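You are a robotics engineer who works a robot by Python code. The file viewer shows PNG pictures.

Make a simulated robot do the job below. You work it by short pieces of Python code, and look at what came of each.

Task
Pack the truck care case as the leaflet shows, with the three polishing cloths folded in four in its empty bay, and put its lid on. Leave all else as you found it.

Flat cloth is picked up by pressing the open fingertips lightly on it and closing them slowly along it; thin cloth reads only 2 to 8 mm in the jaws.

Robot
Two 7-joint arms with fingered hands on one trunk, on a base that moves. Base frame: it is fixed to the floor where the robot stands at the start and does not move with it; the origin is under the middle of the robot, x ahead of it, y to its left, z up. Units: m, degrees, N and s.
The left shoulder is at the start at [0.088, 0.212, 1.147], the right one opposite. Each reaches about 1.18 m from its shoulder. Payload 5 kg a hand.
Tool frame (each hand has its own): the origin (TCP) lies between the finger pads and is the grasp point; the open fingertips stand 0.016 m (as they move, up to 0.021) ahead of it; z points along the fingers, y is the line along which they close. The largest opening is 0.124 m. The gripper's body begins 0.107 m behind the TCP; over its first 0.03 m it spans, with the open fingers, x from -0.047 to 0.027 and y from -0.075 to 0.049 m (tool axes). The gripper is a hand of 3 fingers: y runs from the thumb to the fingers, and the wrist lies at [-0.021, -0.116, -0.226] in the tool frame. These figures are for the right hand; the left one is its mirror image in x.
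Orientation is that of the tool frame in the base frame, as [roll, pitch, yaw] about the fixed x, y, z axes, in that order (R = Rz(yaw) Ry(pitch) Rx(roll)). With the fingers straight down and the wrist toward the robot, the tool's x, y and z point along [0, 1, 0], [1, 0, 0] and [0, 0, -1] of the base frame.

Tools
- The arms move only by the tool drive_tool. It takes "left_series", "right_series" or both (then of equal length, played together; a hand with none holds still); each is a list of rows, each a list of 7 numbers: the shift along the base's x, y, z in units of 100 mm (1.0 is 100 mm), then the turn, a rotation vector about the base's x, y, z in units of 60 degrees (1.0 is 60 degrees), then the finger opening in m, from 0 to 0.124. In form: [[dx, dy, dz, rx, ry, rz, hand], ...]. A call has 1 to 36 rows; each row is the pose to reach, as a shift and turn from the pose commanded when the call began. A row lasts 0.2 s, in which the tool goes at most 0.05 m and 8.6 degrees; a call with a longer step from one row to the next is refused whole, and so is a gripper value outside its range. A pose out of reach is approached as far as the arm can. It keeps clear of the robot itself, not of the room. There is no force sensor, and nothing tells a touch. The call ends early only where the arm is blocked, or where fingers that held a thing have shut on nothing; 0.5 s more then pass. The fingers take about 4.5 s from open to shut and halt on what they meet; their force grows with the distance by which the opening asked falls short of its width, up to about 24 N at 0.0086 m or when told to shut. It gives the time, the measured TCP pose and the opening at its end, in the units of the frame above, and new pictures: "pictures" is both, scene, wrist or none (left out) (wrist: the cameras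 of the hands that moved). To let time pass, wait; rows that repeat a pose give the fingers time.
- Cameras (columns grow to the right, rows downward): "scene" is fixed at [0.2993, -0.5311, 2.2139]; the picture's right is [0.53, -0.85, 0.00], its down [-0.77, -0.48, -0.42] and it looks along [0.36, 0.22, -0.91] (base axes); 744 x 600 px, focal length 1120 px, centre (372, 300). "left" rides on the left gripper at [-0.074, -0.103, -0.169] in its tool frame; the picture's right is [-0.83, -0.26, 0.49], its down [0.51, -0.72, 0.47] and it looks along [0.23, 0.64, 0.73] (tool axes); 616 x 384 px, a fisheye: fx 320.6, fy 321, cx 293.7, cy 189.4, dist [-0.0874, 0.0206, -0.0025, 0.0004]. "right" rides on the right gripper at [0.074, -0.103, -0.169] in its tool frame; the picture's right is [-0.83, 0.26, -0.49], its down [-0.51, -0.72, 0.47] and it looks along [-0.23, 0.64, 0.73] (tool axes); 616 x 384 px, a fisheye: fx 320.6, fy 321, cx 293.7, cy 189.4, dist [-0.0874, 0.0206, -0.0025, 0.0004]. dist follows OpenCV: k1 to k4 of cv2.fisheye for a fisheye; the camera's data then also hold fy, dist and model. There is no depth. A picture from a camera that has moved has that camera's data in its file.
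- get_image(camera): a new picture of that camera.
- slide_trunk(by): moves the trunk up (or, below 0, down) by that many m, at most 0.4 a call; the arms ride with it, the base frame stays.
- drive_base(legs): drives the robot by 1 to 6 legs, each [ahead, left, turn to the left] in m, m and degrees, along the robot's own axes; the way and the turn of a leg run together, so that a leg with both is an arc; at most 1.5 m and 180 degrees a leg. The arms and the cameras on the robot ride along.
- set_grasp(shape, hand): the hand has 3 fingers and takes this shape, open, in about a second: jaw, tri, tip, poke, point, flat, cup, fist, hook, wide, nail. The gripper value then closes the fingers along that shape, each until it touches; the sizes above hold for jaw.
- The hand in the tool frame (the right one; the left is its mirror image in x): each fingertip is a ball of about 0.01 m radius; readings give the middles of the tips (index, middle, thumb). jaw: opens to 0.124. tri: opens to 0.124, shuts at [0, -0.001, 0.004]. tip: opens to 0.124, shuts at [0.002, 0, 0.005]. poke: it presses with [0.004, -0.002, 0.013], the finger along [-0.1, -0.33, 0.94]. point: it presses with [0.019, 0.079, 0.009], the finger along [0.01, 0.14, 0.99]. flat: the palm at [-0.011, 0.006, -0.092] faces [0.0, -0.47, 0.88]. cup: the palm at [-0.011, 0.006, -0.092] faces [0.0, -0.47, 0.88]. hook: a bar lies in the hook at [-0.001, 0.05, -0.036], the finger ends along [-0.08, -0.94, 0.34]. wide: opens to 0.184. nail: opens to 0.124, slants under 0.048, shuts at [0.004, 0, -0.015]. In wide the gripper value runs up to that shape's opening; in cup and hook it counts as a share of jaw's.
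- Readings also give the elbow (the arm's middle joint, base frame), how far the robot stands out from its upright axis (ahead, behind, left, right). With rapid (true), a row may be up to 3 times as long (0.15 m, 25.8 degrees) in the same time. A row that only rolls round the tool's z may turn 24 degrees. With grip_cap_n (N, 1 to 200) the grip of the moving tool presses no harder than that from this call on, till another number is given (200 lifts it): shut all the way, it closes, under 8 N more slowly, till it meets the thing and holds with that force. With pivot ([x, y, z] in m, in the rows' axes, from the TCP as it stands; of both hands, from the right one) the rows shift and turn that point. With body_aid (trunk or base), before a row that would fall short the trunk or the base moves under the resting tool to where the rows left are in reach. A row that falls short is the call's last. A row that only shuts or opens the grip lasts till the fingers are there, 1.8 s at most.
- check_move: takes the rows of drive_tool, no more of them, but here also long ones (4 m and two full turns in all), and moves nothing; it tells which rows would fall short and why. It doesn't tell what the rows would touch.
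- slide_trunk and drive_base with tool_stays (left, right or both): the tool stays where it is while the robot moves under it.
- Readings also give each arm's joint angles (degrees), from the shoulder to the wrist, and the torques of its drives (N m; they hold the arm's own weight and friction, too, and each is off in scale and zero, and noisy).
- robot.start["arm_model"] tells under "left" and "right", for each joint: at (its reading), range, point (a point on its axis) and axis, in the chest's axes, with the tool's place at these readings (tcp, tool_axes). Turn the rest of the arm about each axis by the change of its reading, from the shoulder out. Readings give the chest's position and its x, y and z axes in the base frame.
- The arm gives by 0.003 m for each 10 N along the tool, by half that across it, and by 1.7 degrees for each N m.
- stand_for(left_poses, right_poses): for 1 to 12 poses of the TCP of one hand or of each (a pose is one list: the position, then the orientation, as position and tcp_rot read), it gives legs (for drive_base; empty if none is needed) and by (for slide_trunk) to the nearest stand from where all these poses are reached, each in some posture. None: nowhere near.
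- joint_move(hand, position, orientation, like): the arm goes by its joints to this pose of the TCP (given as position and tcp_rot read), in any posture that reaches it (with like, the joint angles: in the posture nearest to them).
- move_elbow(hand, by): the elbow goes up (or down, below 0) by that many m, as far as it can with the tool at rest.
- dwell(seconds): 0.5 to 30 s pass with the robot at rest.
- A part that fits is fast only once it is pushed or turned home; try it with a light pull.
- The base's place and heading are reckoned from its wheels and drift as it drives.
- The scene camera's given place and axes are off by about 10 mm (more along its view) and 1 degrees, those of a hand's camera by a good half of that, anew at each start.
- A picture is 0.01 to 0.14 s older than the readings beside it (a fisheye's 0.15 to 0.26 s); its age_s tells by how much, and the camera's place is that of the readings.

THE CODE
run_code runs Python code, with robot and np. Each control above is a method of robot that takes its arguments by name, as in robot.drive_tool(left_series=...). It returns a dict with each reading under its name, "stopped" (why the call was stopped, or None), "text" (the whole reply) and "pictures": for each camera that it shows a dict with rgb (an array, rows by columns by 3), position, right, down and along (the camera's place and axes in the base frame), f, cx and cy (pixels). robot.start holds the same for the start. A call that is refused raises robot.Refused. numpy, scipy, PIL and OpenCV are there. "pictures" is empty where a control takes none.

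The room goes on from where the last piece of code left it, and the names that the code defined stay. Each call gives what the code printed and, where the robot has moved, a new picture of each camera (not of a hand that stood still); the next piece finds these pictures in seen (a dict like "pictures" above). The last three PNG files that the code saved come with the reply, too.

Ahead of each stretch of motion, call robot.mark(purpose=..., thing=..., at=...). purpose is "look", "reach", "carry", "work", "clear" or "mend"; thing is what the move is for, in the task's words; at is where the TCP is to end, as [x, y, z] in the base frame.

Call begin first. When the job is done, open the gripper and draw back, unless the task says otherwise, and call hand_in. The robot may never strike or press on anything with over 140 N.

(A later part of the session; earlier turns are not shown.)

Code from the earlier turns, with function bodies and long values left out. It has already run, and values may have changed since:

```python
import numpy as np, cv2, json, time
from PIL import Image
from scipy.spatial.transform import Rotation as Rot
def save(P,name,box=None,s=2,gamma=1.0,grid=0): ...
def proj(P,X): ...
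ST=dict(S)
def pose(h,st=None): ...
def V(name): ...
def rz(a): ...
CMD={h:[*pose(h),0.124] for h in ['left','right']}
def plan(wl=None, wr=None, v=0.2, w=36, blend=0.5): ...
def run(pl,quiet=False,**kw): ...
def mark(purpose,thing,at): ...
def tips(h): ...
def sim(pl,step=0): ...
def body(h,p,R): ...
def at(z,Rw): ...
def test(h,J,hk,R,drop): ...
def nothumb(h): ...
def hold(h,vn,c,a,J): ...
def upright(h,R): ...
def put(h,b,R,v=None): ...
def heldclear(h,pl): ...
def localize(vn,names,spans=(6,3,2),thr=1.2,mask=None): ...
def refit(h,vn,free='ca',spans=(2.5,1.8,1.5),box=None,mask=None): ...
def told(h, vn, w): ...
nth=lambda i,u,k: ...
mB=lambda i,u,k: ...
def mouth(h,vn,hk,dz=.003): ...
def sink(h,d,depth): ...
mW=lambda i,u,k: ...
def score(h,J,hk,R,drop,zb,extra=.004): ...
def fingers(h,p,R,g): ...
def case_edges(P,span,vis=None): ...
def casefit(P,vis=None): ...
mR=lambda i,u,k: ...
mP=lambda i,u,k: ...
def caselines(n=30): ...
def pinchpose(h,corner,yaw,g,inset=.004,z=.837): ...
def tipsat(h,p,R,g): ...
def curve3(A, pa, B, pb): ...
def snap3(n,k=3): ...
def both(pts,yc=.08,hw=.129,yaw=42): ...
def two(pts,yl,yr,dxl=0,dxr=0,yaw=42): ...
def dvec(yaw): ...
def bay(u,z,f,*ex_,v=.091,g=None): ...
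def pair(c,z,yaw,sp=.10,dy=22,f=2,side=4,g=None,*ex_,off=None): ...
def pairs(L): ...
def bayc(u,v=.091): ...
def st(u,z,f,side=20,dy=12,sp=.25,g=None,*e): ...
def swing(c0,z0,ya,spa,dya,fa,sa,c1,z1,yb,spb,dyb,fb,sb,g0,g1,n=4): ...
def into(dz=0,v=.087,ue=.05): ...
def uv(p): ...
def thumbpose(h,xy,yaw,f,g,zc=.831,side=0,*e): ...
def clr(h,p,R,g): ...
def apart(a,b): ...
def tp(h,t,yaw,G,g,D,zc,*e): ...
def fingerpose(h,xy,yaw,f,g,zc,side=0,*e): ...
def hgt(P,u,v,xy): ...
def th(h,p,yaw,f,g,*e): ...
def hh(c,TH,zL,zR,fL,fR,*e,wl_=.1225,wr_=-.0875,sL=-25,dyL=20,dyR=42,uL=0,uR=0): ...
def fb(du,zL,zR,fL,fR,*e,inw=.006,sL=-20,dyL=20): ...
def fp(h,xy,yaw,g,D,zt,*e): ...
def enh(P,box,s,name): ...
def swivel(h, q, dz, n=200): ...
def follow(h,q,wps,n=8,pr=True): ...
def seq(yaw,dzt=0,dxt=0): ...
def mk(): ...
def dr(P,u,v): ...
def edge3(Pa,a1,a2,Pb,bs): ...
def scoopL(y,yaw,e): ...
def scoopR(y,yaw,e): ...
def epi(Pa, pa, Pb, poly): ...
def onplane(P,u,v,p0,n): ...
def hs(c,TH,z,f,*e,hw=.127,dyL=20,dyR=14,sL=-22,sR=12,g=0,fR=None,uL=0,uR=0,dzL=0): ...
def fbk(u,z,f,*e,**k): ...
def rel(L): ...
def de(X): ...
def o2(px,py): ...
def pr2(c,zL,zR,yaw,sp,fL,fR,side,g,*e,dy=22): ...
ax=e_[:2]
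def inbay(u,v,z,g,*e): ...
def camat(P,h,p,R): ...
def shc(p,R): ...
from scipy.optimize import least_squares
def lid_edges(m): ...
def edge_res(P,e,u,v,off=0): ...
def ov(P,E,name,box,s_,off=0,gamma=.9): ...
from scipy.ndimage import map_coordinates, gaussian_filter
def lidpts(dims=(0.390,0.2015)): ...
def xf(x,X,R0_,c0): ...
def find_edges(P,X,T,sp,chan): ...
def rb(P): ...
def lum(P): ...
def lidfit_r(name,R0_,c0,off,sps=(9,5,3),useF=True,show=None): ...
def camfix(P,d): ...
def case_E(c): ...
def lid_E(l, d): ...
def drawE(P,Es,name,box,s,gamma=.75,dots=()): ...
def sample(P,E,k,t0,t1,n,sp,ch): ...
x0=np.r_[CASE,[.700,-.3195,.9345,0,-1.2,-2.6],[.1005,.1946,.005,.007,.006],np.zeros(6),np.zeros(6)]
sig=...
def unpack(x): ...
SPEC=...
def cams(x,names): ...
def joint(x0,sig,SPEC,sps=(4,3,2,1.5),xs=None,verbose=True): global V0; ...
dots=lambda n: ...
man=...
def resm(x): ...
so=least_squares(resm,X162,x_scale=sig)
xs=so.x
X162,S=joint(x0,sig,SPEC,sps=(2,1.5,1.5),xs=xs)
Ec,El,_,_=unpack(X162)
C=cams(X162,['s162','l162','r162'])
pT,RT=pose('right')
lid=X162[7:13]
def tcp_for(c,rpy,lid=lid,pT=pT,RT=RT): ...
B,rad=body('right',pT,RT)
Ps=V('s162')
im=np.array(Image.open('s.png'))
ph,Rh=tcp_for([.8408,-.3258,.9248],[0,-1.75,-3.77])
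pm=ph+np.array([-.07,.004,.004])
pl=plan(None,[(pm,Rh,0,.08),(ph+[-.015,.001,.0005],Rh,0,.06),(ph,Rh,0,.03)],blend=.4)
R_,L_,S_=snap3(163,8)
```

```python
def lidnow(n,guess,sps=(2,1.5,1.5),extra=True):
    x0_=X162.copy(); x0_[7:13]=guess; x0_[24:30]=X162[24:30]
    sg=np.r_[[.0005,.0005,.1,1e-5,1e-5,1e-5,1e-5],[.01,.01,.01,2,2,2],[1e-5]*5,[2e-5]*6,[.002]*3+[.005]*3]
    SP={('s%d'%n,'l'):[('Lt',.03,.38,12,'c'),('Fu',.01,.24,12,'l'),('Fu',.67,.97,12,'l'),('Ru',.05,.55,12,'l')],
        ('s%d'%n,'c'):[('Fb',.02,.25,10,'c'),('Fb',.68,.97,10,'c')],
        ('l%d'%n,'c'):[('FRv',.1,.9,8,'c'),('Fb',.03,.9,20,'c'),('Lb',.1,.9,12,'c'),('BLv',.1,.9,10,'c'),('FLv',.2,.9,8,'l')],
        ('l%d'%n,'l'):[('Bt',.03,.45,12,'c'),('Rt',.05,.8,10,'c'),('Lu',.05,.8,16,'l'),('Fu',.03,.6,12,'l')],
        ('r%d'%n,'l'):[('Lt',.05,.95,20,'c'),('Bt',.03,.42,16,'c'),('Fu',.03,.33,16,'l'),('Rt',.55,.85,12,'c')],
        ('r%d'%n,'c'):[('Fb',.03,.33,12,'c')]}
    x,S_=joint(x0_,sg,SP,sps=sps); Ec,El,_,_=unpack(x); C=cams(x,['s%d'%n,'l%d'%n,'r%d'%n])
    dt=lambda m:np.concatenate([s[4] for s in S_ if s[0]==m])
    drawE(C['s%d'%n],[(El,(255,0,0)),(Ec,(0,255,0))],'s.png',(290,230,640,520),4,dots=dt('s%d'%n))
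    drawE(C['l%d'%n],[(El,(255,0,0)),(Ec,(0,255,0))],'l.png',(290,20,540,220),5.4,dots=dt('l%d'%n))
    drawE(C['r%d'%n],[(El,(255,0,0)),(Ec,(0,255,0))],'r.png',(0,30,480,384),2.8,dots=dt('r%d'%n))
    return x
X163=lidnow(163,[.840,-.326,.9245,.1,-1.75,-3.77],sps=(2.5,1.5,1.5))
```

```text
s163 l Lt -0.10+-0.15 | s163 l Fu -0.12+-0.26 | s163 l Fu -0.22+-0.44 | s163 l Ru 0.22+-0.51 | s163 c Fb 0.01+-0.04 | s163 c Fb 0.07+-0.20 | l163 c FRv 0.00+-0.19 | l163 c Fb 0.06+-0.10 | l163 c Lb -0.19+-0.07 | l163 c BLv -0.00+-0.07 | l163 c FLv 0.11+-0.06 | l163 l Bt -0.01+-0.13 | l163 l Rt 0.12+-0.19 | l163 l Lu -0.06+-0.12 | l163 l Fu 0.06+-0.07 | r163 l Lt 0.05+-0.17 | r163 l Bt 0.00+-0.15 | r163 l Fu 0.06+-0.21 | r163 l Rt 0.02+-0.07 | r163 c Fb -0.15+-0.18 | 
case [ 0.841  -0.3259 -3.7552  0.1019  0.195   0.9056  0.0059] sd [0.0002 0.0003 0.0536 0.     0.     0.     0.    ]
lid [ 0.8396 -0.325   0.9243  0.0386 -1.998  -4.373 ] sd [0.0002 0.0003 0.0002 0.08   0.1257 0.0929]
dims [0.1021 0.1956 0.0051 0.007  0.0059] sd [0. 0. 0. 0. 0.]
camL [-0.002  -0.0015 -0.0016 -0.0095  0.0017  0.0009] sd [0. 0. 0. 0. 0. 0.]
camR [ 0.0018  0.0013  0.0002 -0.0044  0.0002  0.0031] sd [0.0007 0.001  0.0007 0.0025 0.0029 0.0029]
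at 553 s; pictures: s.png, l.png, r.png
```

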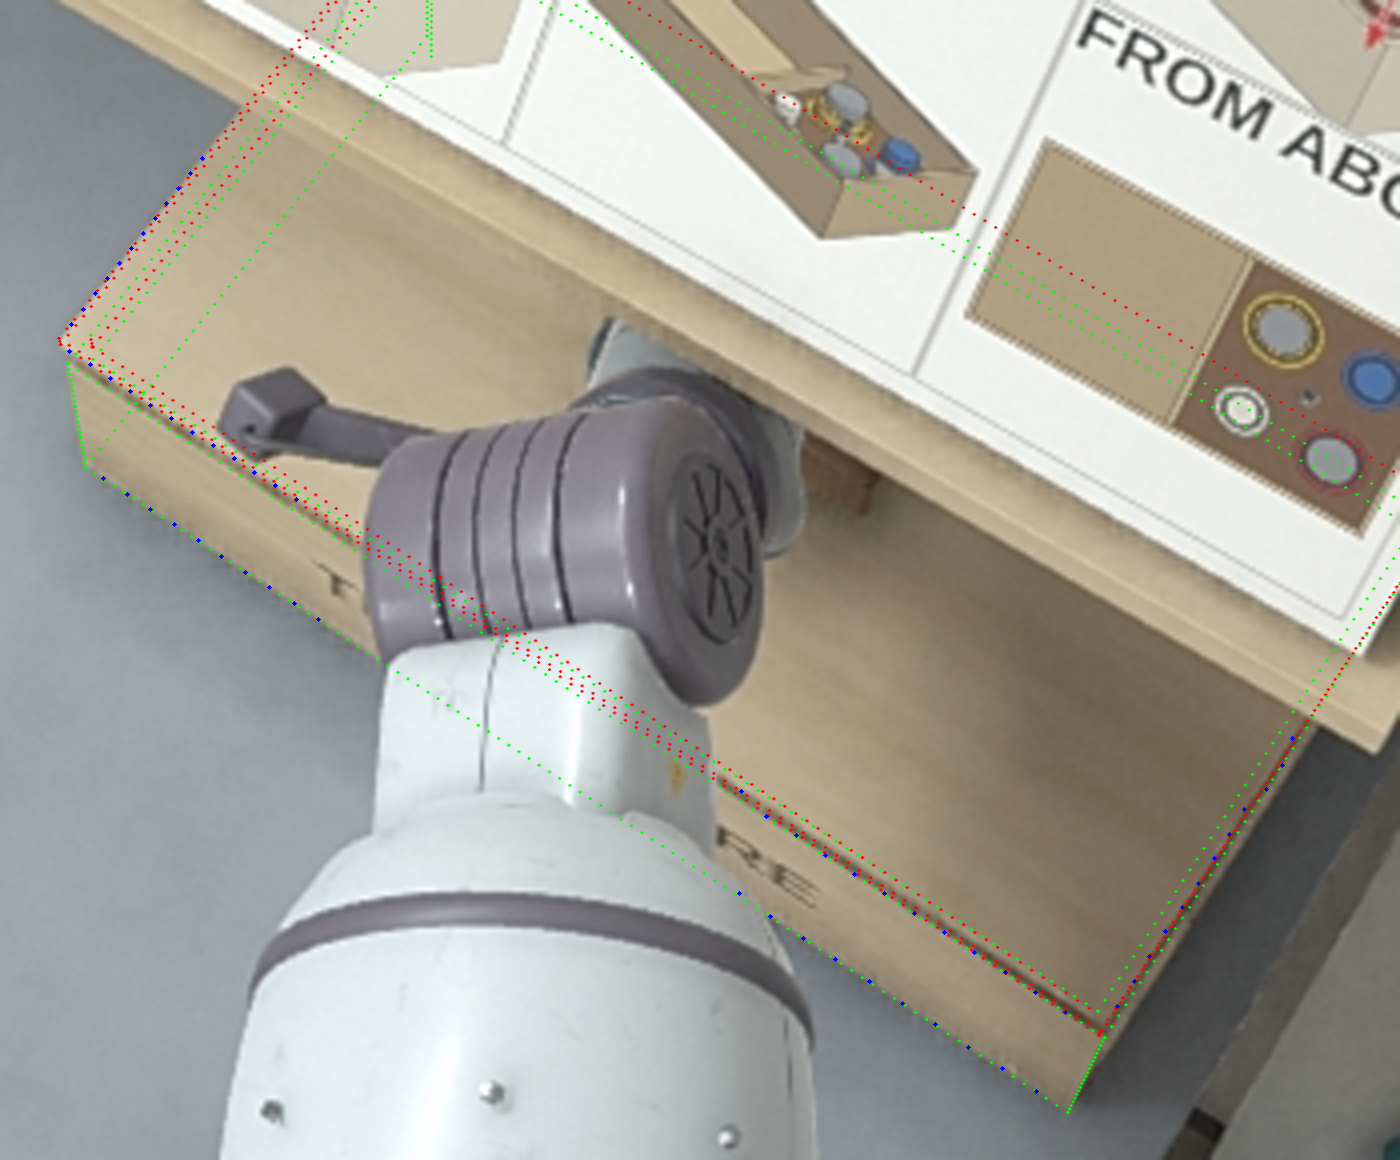

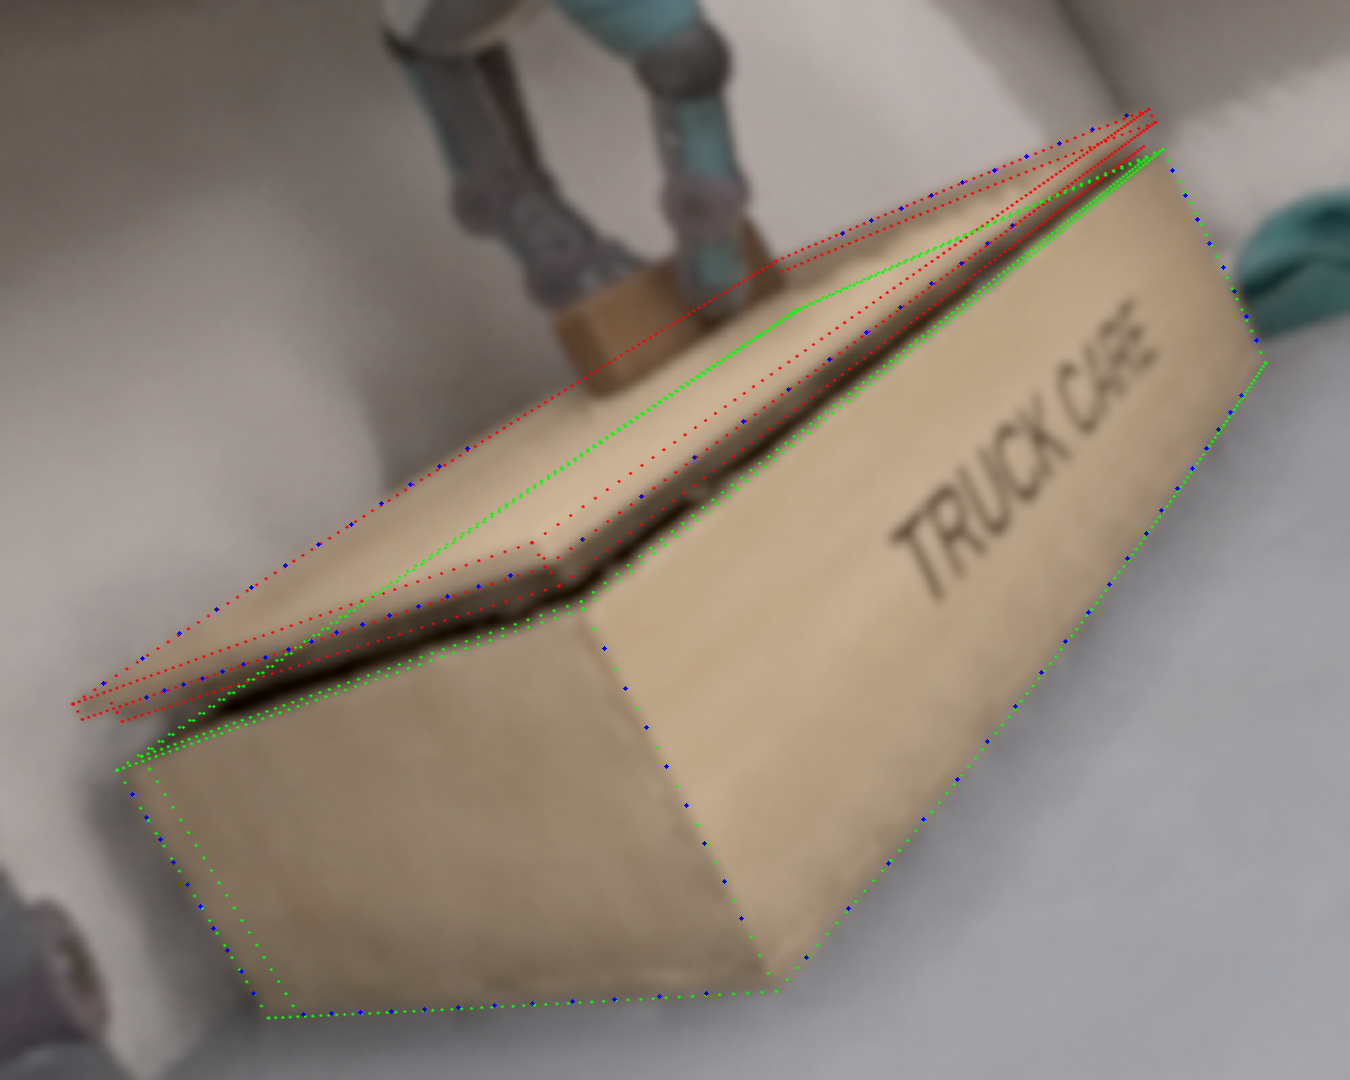

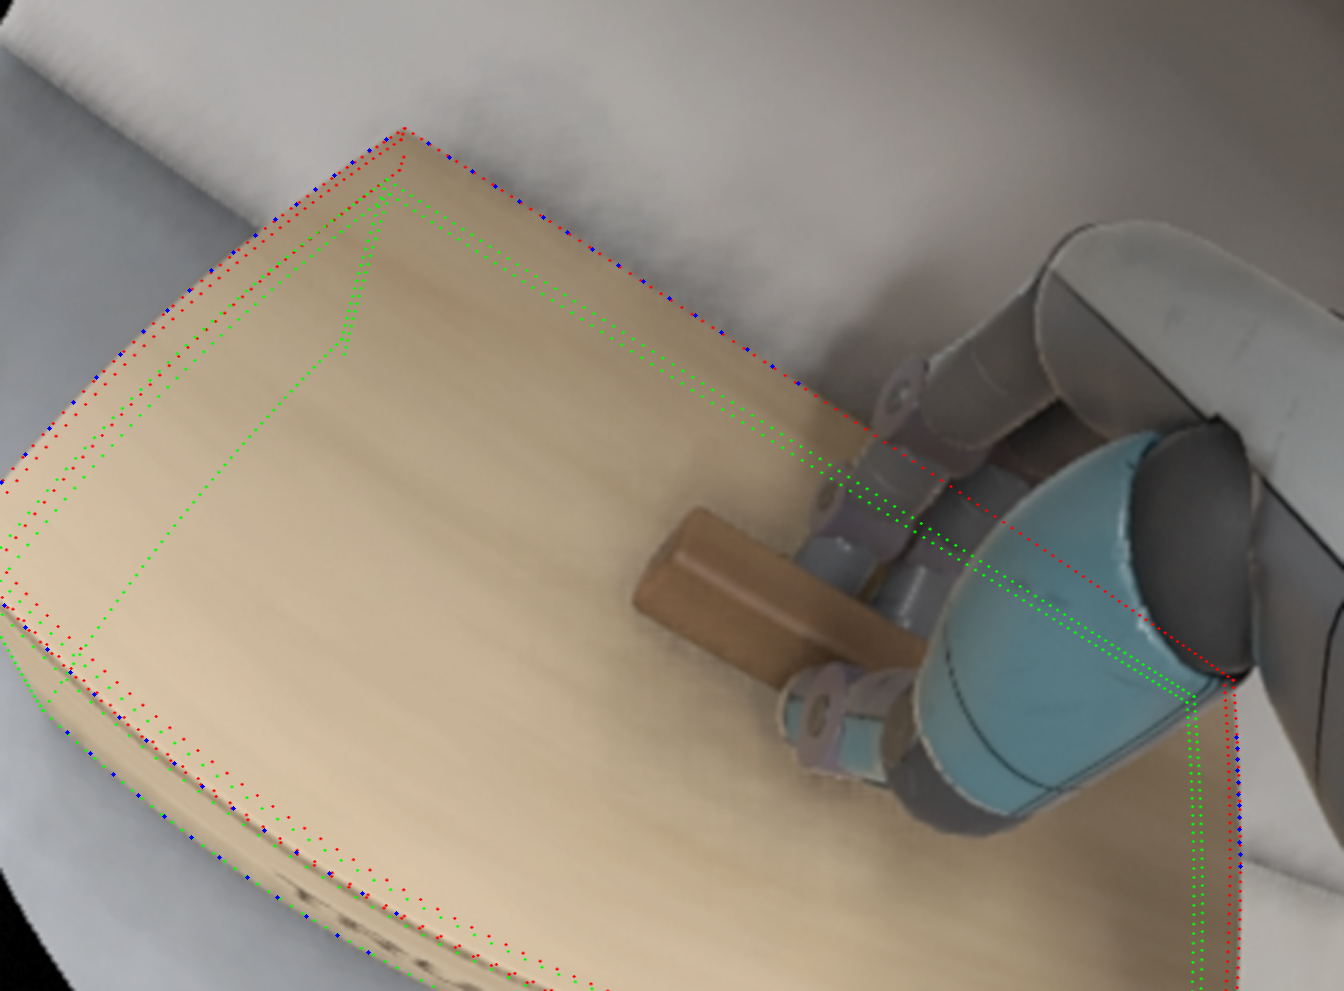

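```python
Ec,El,_,_=unpack(X163); C=cams(X163,['s163','r163','l163'])
def prof(P,A,B,t0,t1,dirn,rng=.008):
    d=np.arange(-rng,rng+1e-6,.0005); t=np.linspace(t0,t1,60); im=P['rgb'].astype(float).mean(2)
    X=A+t[:,None,None]*(B-A)+d[None,:,None]*dirn; q=proj(P,X)
    return d,map_coordinates(im,[q[...,1],q[...,0]],order=3).mean(0)
exx=rz(-3.76)@np.array([1.,0,0]); eyy=rz(-3.76)@np.array([0,1.,0])
import matplotlib; matplotlib.use('Agg')
import matplotlib.pyplot as plt
fig,ax=plt.subplots(1,3,figsize=(15,5))
for t0,t1 in ((.02,.12),(.12,.24),(.67,.8),(.8,.95)):
    d,p=prof(C['s163'],*Ec['Fo'],t0,t1,exx); ax[0].plot(d*1e3,p/p[:4].mean(),label=str(t0))
for t0,t1 in ((.05,.2),(.2,.35),(.35,.5)):
    d,p=prof(C['s163'],*Ec['Ro'],t0,t1,eyy); ax[1].plot(d*1e3,p,label=str(t0))
for t0,t1 in ((.03,.12),(.12,.22),(.22,.32)):
    d,p=prof(C['r163'],*Ec['Fo'],t0,t1,exx); ax[2].plot(d*1e3,p,label=str(t0))
for a in ax: a.legend(); a.grid()
plt.tight_layout(); plt.savefig('p.png')
```

```text
Traceback (most recent call last):
  File "code310", line 8, in <module>
    import matplotlib; matplotlib.use('Agg')
    ^^^^^^^^^^^^^^^^^
ModuleNotFoundError: No module named 'matplotlib'
at 553 s; pictures: none, as the robot has not moved
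```

```python
def pr(nm,d,p):
    i=int(np.argmin(p[4:-4]))+4; base=(p[:3].mean()+p[-3:].mean())/2; w=np.clip(base-p,0,None)*(np.abs(d-d[i])<.004)
    print(nm,'dark centre %.2f mm, area %.2f mm'%((w@d)/w.sum()*1e3,w.sum()*.5/base),np.round(p[::2]).astype(int))
for t0,t1 in ((.02,.12),(.12,.24),(.67,.8),(.8,.95)): pr('sF %.2f'%t0,*prof(C['s163'],*Ec['Fo'],t0,t1,exx,.01))
for t0,t1 in ((.05,.2),(.2,.35),(.35,.5)): pr('sR %.2f'%t0,*prof(C['s163'],*Ec['Ro'],t0,t1,eyy))
for t0,t1 in ((.03,.12),(.12,.22),(.22,.32)): pr('rF %.2f'%t0,*prof(C['r163'],*Ec['Fo'],t0,t1,exx))
# expected place of the lid's lower front edge, if it were centred
for yaw in (-3.76,-4.37):
    E=lid_E([.8400,-.3255,.9243,0,-2,yaw],X163[13:18])
    for cam,ts in (('s163',(.07,.18,.73,.87)),('r163',(.07,.17,.27))):
        out=[]
        for t in ts:
            X=E['Fu'][0]+t*(E['Fu'][1]-E['Fu'][0]); o=np.array(C[cam]['position']); Y=o+(X-o)*(.9056-o[2])/(X[2]-o[2]); out.append(round((Y-Ec['Fo'][0])@exx*1e3,2))
        print(yaw,cam,out)
```

```text
sF 0.02 dark centre 1.46 mm, area 1.20 mm [145 144 142 143 145 145 143 143 146 151 131 101  96 121 154 173 171 166 165 166 166]
sF 0.12 dark centre 1.67 mm, area 0.67 mm [146 144 145 147 147 146 145 144 146 149 131 104 101 120 148 169 166 148 135 130 127]
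sF 0.67 dark centre 1.67 mm, area 1.24 mm [121 141 140 137 135 134 133 132 133 134 113  83  81 103 128 142 141 138 139 139 138]
sF 0.80 dark centre 1.68 mm, area 1.13 mm [121 122 121 120 120 118 116 117 118 118  99  68  66  89 110 114 107 104 104 103 102]
sR 0.05 dark centre -5.79 mm, area 1.77 mm [39 39 37 34 38 63 79 77 59 57 79 81 80 80 80 80 79]
sR 0.20 dark centre -5.75 mm, area 1.85 mm [37 36 35 34 36 55 70 68 49 51 78 81 79 78 78 78 77]
sR 0.35 dark centre -5.81 mm, area 1.68 mm [38 38 37 34 37 61 80 79 57 53 76 78 76 75 75 75 75]
rF 0.03 dark centre 0.69 mm, area 0.23 mm [115 122 129 136 137 144 144 149 146 122 150 185 179 176 176 176 176]
rF 0.12 dark centre 0.30 mm, area 0.49 mm [143 150 158 158 157 158 155 156 136 122 160 183 176 175 175 175 175]
rF 0.22 dark centre 0.32 mm, area 0.46 mm [144 135 136 153 159 155 155 152 123 124 168 179 173 173 173 173 174]
-3.76 s163 [np.float64(2.33), np.float64(2.33), np.float64(2.33), np.float64(2.33)]
-3.76 r163 [np.float64(0.82), np.float64(0.82), np.float64(0.82)]
-4.37 s163 [np.float64(4.14), np.float64(3.68), np.float64(1.37), np.float64(0.79)]
-4.37 r163 [np.float64(2.71), np.float64(2.27), np.float64(1.83)]
at 553 s; pictures: none, as the robot has not moved
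```

```python
pT,RT=pose('right'); dP=CMD['right'][0]-pT; dR=CMD['right'][1]@RT.T
lid=np.array([.8405,-.3250,.9243,0.03,-1.95,-3.78])
def cmd_for(z,pit):
    p,R=tcp_for([.8409,-.3258,z],[0,pit,-3.76],lid,pT,RT); return p+dP*[.7,.7,0],dR@R
w=[cmd_for(.9205,-1.3),cmd_for(.9155,-.7),cmd_for(.9100,-.2)]
for p,R in w: print(p.round(4),'f %.2f'%np.degrees(np.arcsin(R[2,1])),'shc %.4f'%shc(p,R))
pl=plan(None,[(p,R,0,.012) for p,R in w],blend=.3); print(len(pl['right']))
mark('carry','lid',w[-1][0])
try: r=run(pl)
except Exception as e: print('ERR',e)
print(tips('right'),ST['right_grip_width'])
R_,L_,S_=snap3(164,8)
save(R_,'r.png',None,2); save(S_,'s.png',(280,200,680,560),3); save(L_,'l.png',(300,0,570,220),5,.7,20)
```

```text
[ 0.8359 -0.3331  0.9435] f 9.36 shc 0.0080
[ 0.8361 -0.3331  0.9386] f 8.76 shc 0.0067
[ 0.8363 -0.3331  0.9331] f 8.26 shc 0.0062
8
t 555.0 chest [-0.0812, 0.0507, 1.1635]
right pos [ 0.8358 -0.3332  0.9376] dev mm [-0.5 -0.1  4.5] deg [ 0.1 -0.  -0. ] grip 0.0178 q [126.7, 49.3, -97.7, 74.6, 67.7, -47.1, 38.2] elbow [0.2732, -0.502, 1.1707] tau [46.57, -1.35, 21.43, -1.52, -0.56, 1.52, -0.06]
[[ 0.8528 -0.3224  0.9365]
 [ 0.8508 -0.3465  0.9367]
 [ 0.8196 -0.3328  0.9326]] 0.0178
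at 555 s; pictures: scene, right, r.png, s.png, l.png
```

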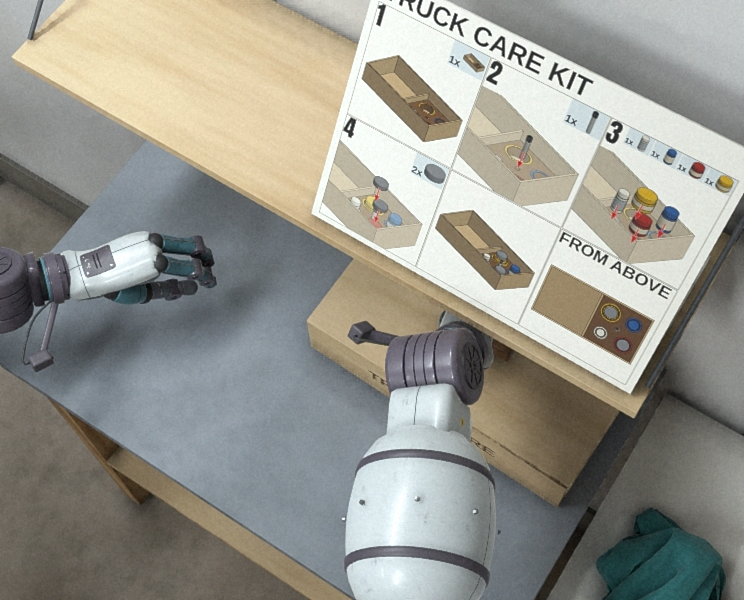

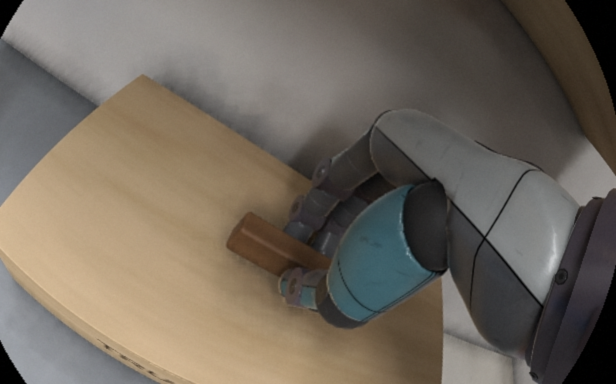

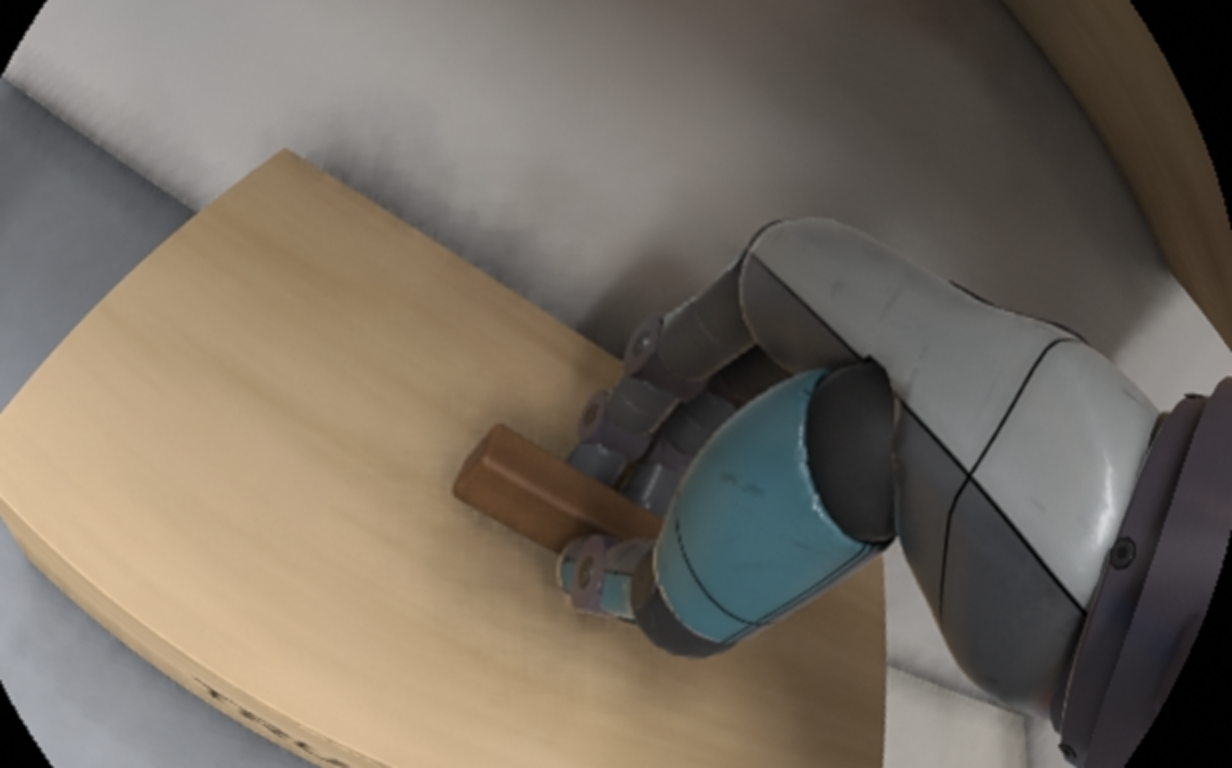

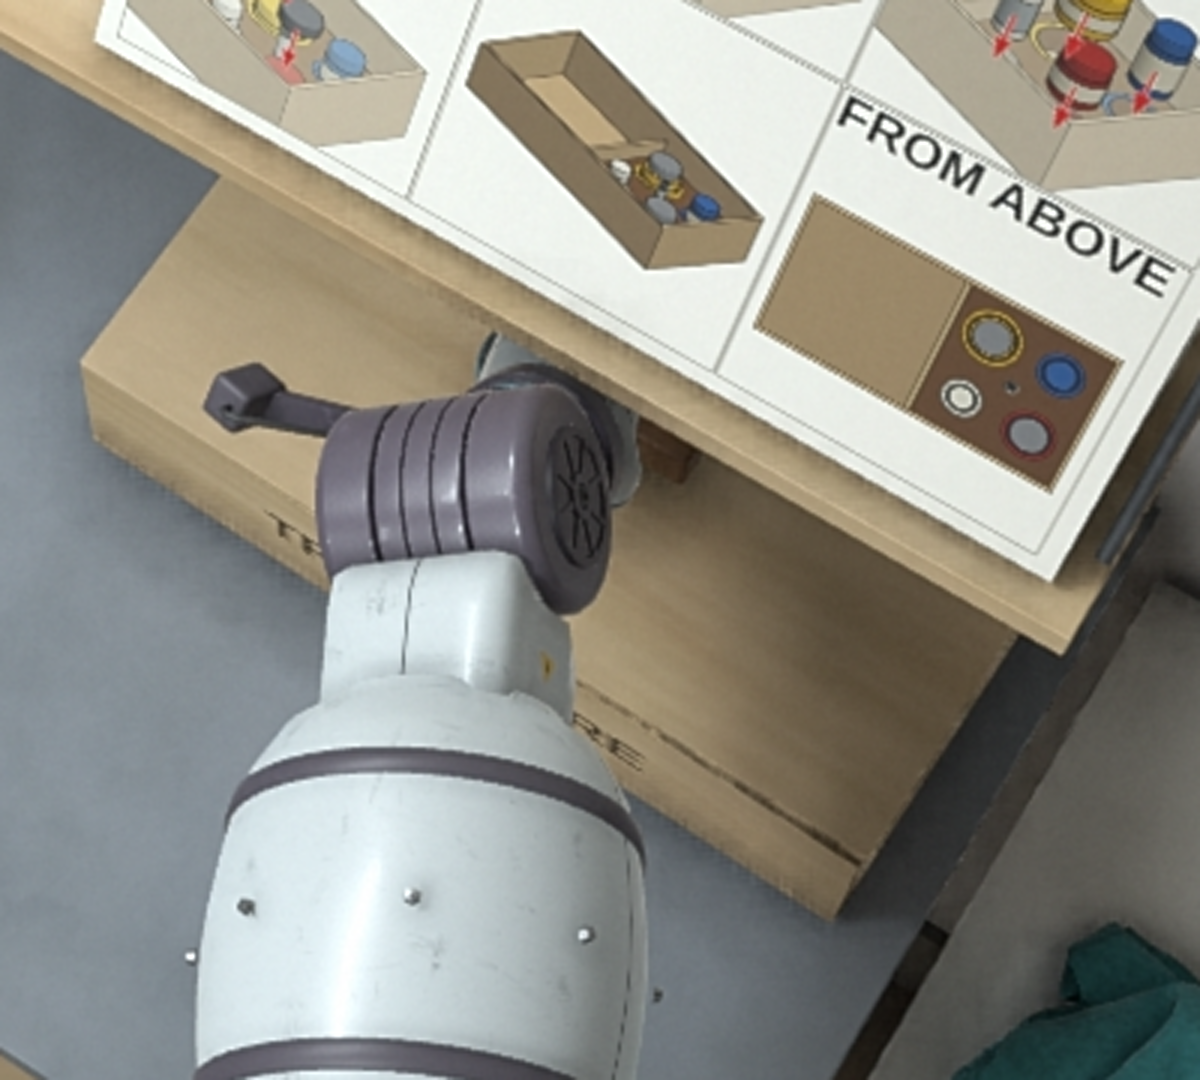

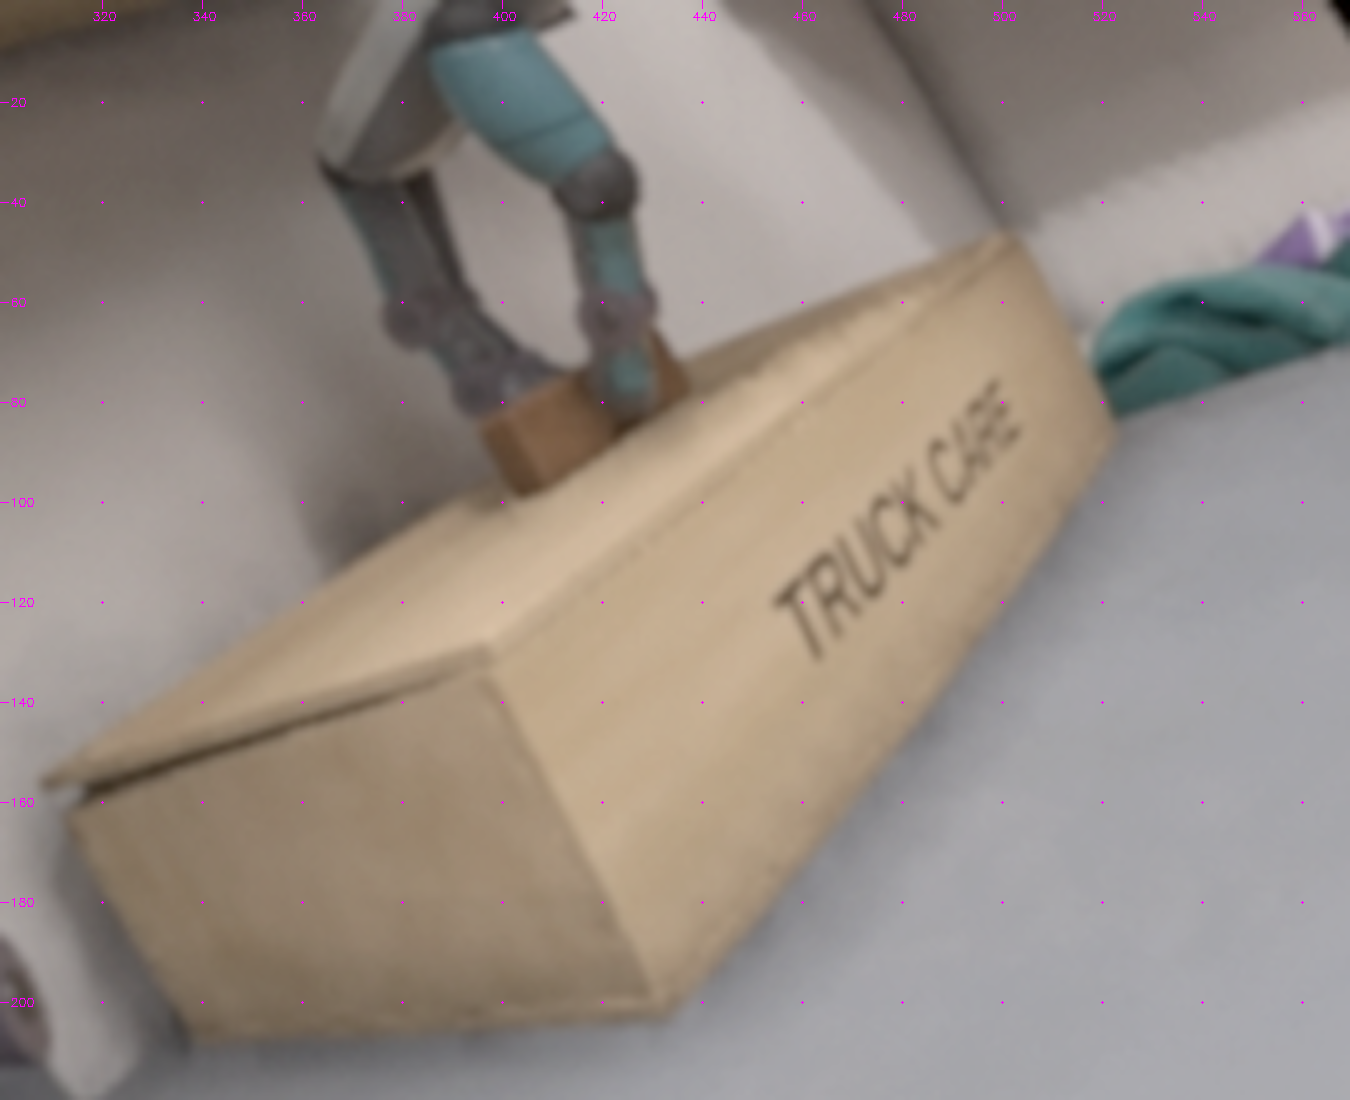

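```python
def lidnow(n,guess,sps=(2,1.5,1.5),extra={}):
    x0_=X162.copy(); x0_[7:13]=guess; x0_[24:30]=X163[24:30]
    sg=np.r_[[.0005,.0005,.1,1e-5,1e-5,1e-5,1e-5],[.01,.01,.01,2,2,2],[1e-5]*5,[2e-5]*6,[.001]*3+[.003]*3]
    SP={('s%d'%n,'l'):[('Lt',.03,.38,12,'c')],
        ('s%d'%n,'c'):[('Fb',.02,.25,10,'c'),('Fb',.68,.97,10,'c')],
        ('l%d'%n,'c'):[('FRv',.1,.9,8,'c'),('Fb',.03,.9,20,'c'),('Lb',.1,.9,12,'c'),('BLv',.1,.9,10,'c'),('FLv',.2,.9,8,'l')],
        ('l%d'%n,'l'):[('Bt',.03,.45,12,'c'),('Rt',.05,.8,10,'c'),('Lt',.03,.6,16,'l')],
        ('r%d'%n,'l'):[('Lt',.05,.95,20,'c'),('Bt',.03,.42,16,'c'),('Rt',.55,.85,12,'c')],
        ('r%d'%n,'c'):[('Fb',.03,.33,12,'c')]}
    for k,v in extra.items(): SP[k]=SP[k]+v
    x,S_=joint(x0_,sg,SP,sps=sps); Ec,El,_,_=unpack(x); C=cams(x,['s%d'%n,'l%d'%n,'r%d'%n])
    dt=lambda m:np.concatenate([s[4] for s in S_ if s[0]==m])
    keep=lambda E,ks:{k:E[k] for k in ks}
    drawE(C['l%d'%n],[(keep(El,['Ft','Bt','Lt','Rt','Lu','Fu']),(255,0,0)),(keep(Ec,['Fo','Lo','Fb','Lb','FLv','BLv','FRv']),(0,255,0))],'l.png',(290,20,540,220),5.4,dots=dt('l%d'%n))
    for nm,X in (('FL',El['Fu'][0]),('FR',El['Fu'][1]),('BL',El['Lu'][1]),('BR',El['Ru'][1])):
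        q=rz(-x[2])@(X-[x[0],x[1],x[5]]); print(nm,'du %.1f dv %.1f gap %.1f'%((q[0]-np.sign(q[0])*x[13])*1e3,(q[1]-np.sign(q[1])*x[14])*1e3,q[2]*1e3))
    return x
X164=lidnow(164,[.842,-.326,.914,0,-1.7,-3.6],sps=(2.5,1.5,1.5))
Ec,El,_,_=unpack(X164); C=cams(X164,['s164','r164','l164'])
for t0,t1 in ((.02,.12),(.12,.24),(.68,.76),(.76,.86),(.86,.96)): pr('sF %.2f'%t0,*prof(C['s164'],*Ec['Fo'],t0,t1,exx,.01))
for t0,t1 in ((.05,.2),(.2,.35),(.35,.5)): pr('sR %.2f'%t0,*prof(C['s164'],*Ec['Ro'],t0,t1,eyy))
save(V('s164'),'s.png',(460,400,640,520),7,.7); save(V('l164'),'l2.png',(440,30,530,100),12,.8)
```

```text
s164 l Lt -0.06+-0.09 | s164 c Fb -0.13+-0.05 | s164 c Fb 0.02+-0.28 | l164 c FRv 0.02+-0.18 | l164 c Fb 0.05+-0.11 | l164 c Lb -0.09+-0.12 | l164 c BLv 0.06+-0.11 | l164 c FLv 0.09+-0.12 | l164 l Bt 0.17+-0.10 | l164 l Rt 0.11+-0.15 | l164 l Lt 0.05+-0.19 | r164 l Lt 0.03+-0.19 | r164 l Bt -0.01+-0.05 | r164 l Rt 0.03+-0.11 | r164 c Fb -0.00+-0.18 | 
case [ 0.8411 -0.3257 -3.7627  0.1019  0.195   0.9056  0.0059] sd [0.0002 0.0003 0.0541 0.     0.     0.     0.    ]
lid [ 0.8419 -0.3265  0.9147 -0.105  -2.2386 -3.4879] sd [0.001  0.0004 0.0003 0.085  0.181  0.2739]
dims [0.1021 0.1956 0.0051 0.007  0.0059] sd [0. 0. 0. 0. 0.]
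camL [-0.002  -0.0015 -0.0016 -0.0095  0.0017  0.0009] sd [0. 0. 0. 0. 0. 0.]
camR [ 0.0022  0.0006  0.0003 -0.006  -0.0024  0.0041] sd [0.0008 0.0009 0.0006 0.0024 0.0028 0.0028]
FL du 0.1 dv -1.3 gap -0.3
FR du 2.0 dv -1.3 gap 0.4
BL du -0.0 dv -0.3 gap 7.7
BR du 1.8 dv -0.3 gap 8.4
sF 0.02 dark centre -7.29 mm, area 0.45 mm [145 143 141 144 146 144 142 142 143 149 165 172 168 166 165 166 166 166 166 166 167]
sF 0.12 dark centre -2.50 mm, area 0.38 mm [146 144 145 147 147 146 145 144 142 141 151 167 170 166 165 166 166 166 167 167 161]
sF 0.68 dark centre 1.07 mm, area 0.60 mm [122 143 141 138 137 136 135 133 132 133 125 112 113 128 144 144 143 144 144 143 141]
sF 0.76 dark centre 1.50 mm, area 0.87 mm [129 129 128 128 127 125 124 124 125 126 109  87  89 108 128 129 125 124 124 123 121]
sF 0.86 dark centre 1.75 mm, area 1.26 mm [116 116 115 113 113 111 110 109 111 111  88  64  66  82  99 105 101  99  98  97  97]
sR 0.05 dark centre -5.92 mm, area 1.66 mm [38 38 37 35 42 64 74 80 79 78 78 78 78 78 79 79 79]
sR 0.20 dark centre -5.90 mm, area 1.70 mm [37 36 36 33 40 61 70 75 77 77 76 76 76 76 77 77 77]
sR 0.35 dark centre -5.96 mm, area 1.55 mm [38 37 36 34 42 67 77 75 75 75 75 75 75 75 74 74 74]
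at 555 s; pictures: l.png, s.png, l2.png
```

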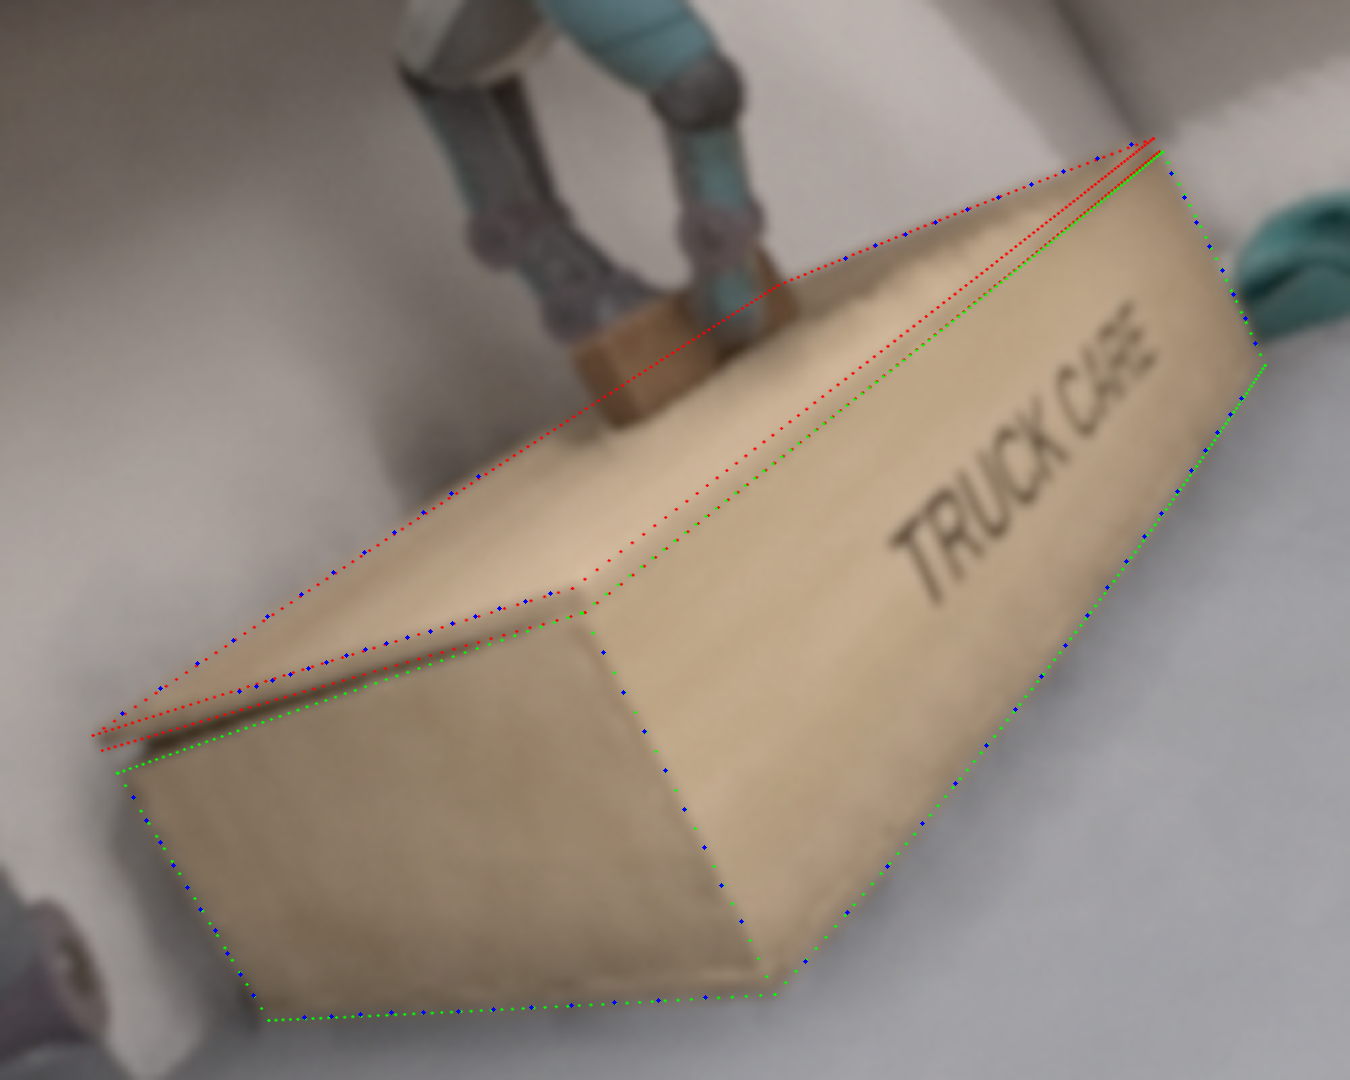

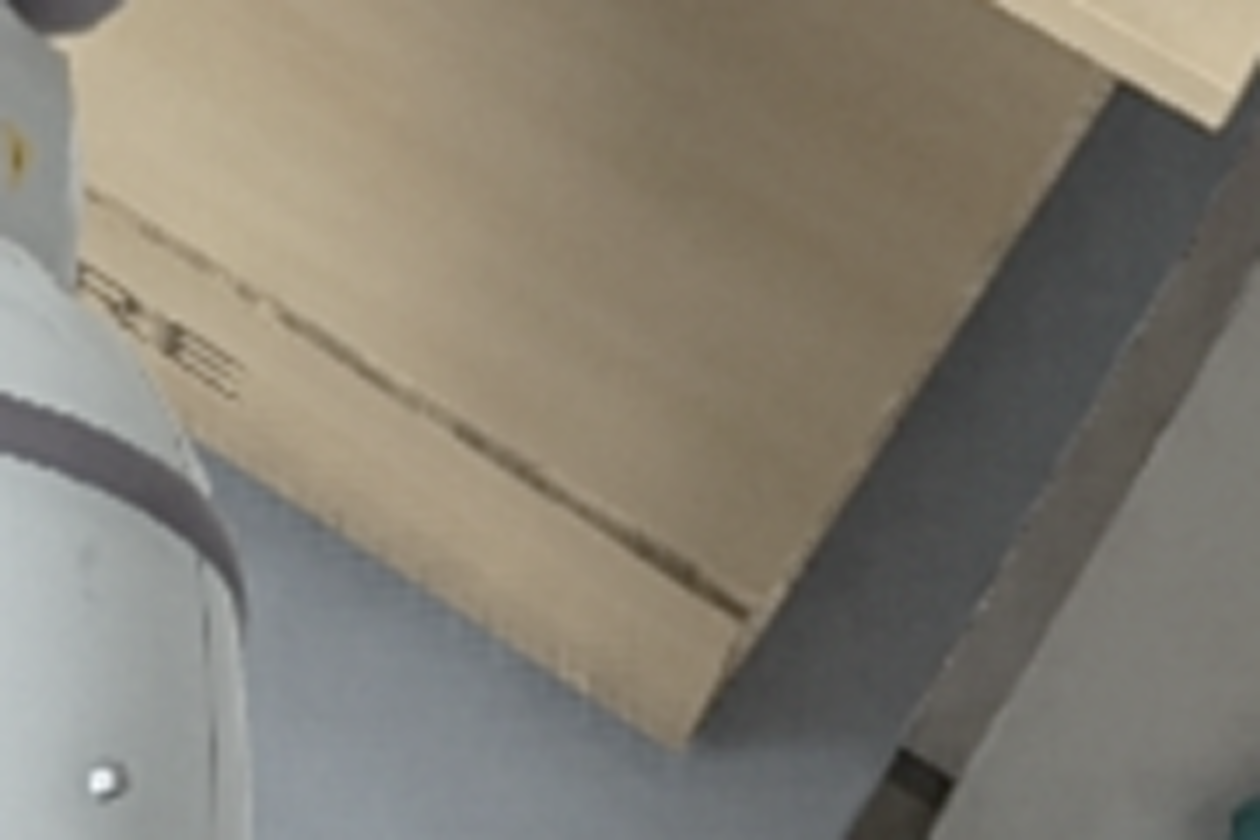

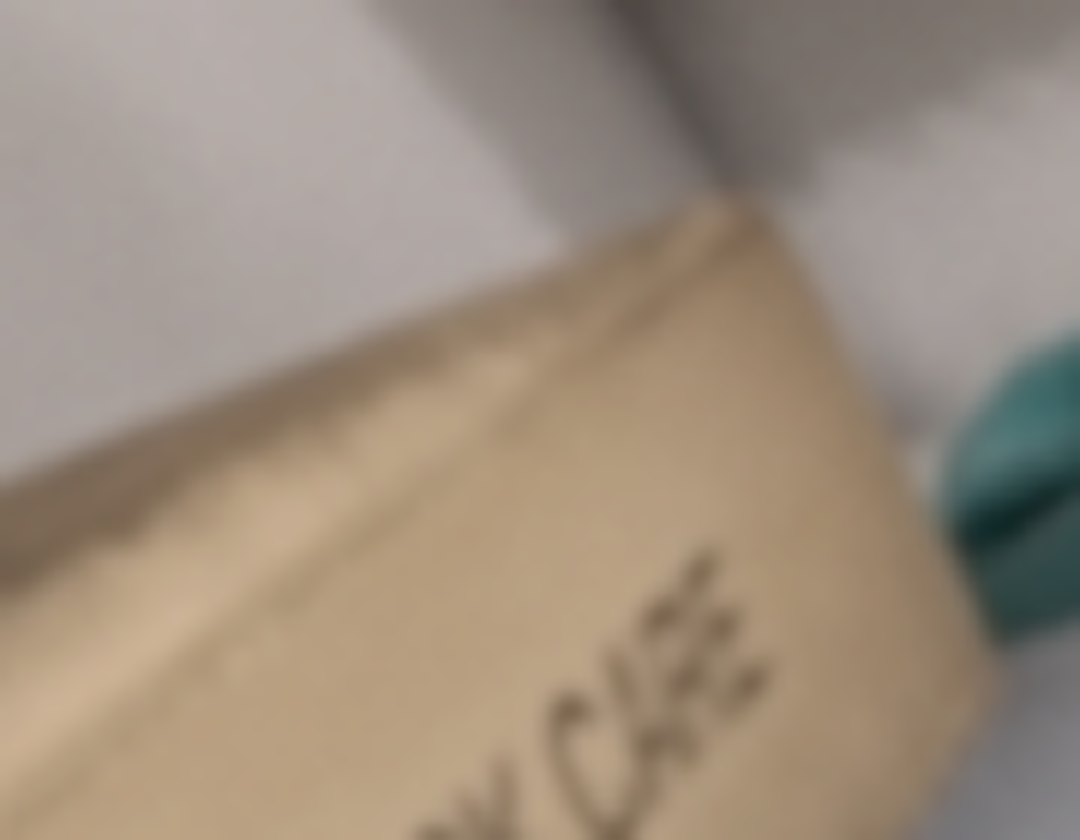

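```python
def rfit(n,guess,d,ks):
    P=camfix(V('r%d'%n),d); ch={'l':lum(P),'c':rb(P)}; l=np.array(guess,float)
    for sp in (2.5,1.5,1.2):
        E=lid_E(l,X162[13:18]); S_=[(k,)+sample(P,E,k,t0,t1,m,sp,ch[c]) for k,t0,t1,m,c in ks]
        def res(l):
            E=lid_E(l,X162[13:18]); return np.concatenate([((proj(P,E[k][0]+t[:,None]*(E[k][1]-E[k][0]))-e)*nn).sum(1) for k,t,e,nn,st in S_])
        so=least_squares(res,l,loss='cauchy',f_scale=.3,x_scale=[.001]*3+[.3]*3); l=so.x
    print(n,l.round(4),np.median(np.abs(so.fun)).round(2)); return l
ks=[('Lt',.05,.95,30,'c'),('Bt',.03,.42,24,'c'),('Rt',.55,.85,16,'c'),('Ft',.03,.33,20,'l')]
d=X163[24:30]
rfit(163,[.8405,-.325,.9243,0,-2,-3.8],d,ks[:3]+[('Fu',.03,.33,20,'l')]); rfit(164,[.8415,-.3262,.9147,0,-2.2,-3.2],d,ks)
a=V('r163')['rgb']; b=V('r164')['rgb']
g=np.dstack([a.mean(2),b.mean(2),b.mean(2)]).astype(np.uint8)
save(g,'d.png',(0,50,470,384),2.9)
for t0,t1 in ((.02,.08),(.08,.14),(.14,.2),(.2,.26)): pr('sF %.2f'%t0,*prof(C['s164'],*Ec['Fo'],t0,t1,exx,.005))
for t0,t1 in ((.03,.12),(.12,.22),(.22,.32)): pr('rF %.2f'%t0,*prof(C['r164'],*Ec['Fo'],t0,t1,exx))
save(V('s164'),'s.png',(295,270,395,390),9,.9); save(V('l164'),'l2.png',(370,105,430,160),16,.9)
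```

```text
163 [ 0.8401 -0.325   0.9244  0.0446 -1.9421 -4.1581] 0.03
164 [ 0.8406 -0.3268  0.9149  0.2876 -1.6059 -3.3364] 0.02
sF 0.02 dark centre -3.25 mm, area 0.32 mm [143 141 141 143 151 168 173 169 167 166 166]
sF 0.08 dark centre -2.83 mm, area 0.34 mm [146 144 143 142 145 160 171 167 164 164 165]
sF 0.14 dark centre -2.51 mm, area 0.40 mm [146 144 143 142 141 151 168 169 165 165 165]
sF 0.20 dark centre -2.37 mm, area 0.39 mm [145 146 145 143 142 147 165 172 167 165 166]
rF 0.03 dark centre -5.88 mm, area 1.29 mm [ 92  97 105 114 121 122 126 130 144 165 162 167 170 176 179 185 186]
rF 0.12 dark centre -6.79 mm, area 0.30 mm [144 148 153 163 166 164 165 162 166 192 185 184 184 184 185 185 185]
rF 0.22 dark centre -5.94 mm, area 0.51 mm [145 150 145 144 155 167 163 162 161 186 185 183 183 183 183 183 183]
at 555 s; pictures: d.png, s.png, l2.png
```

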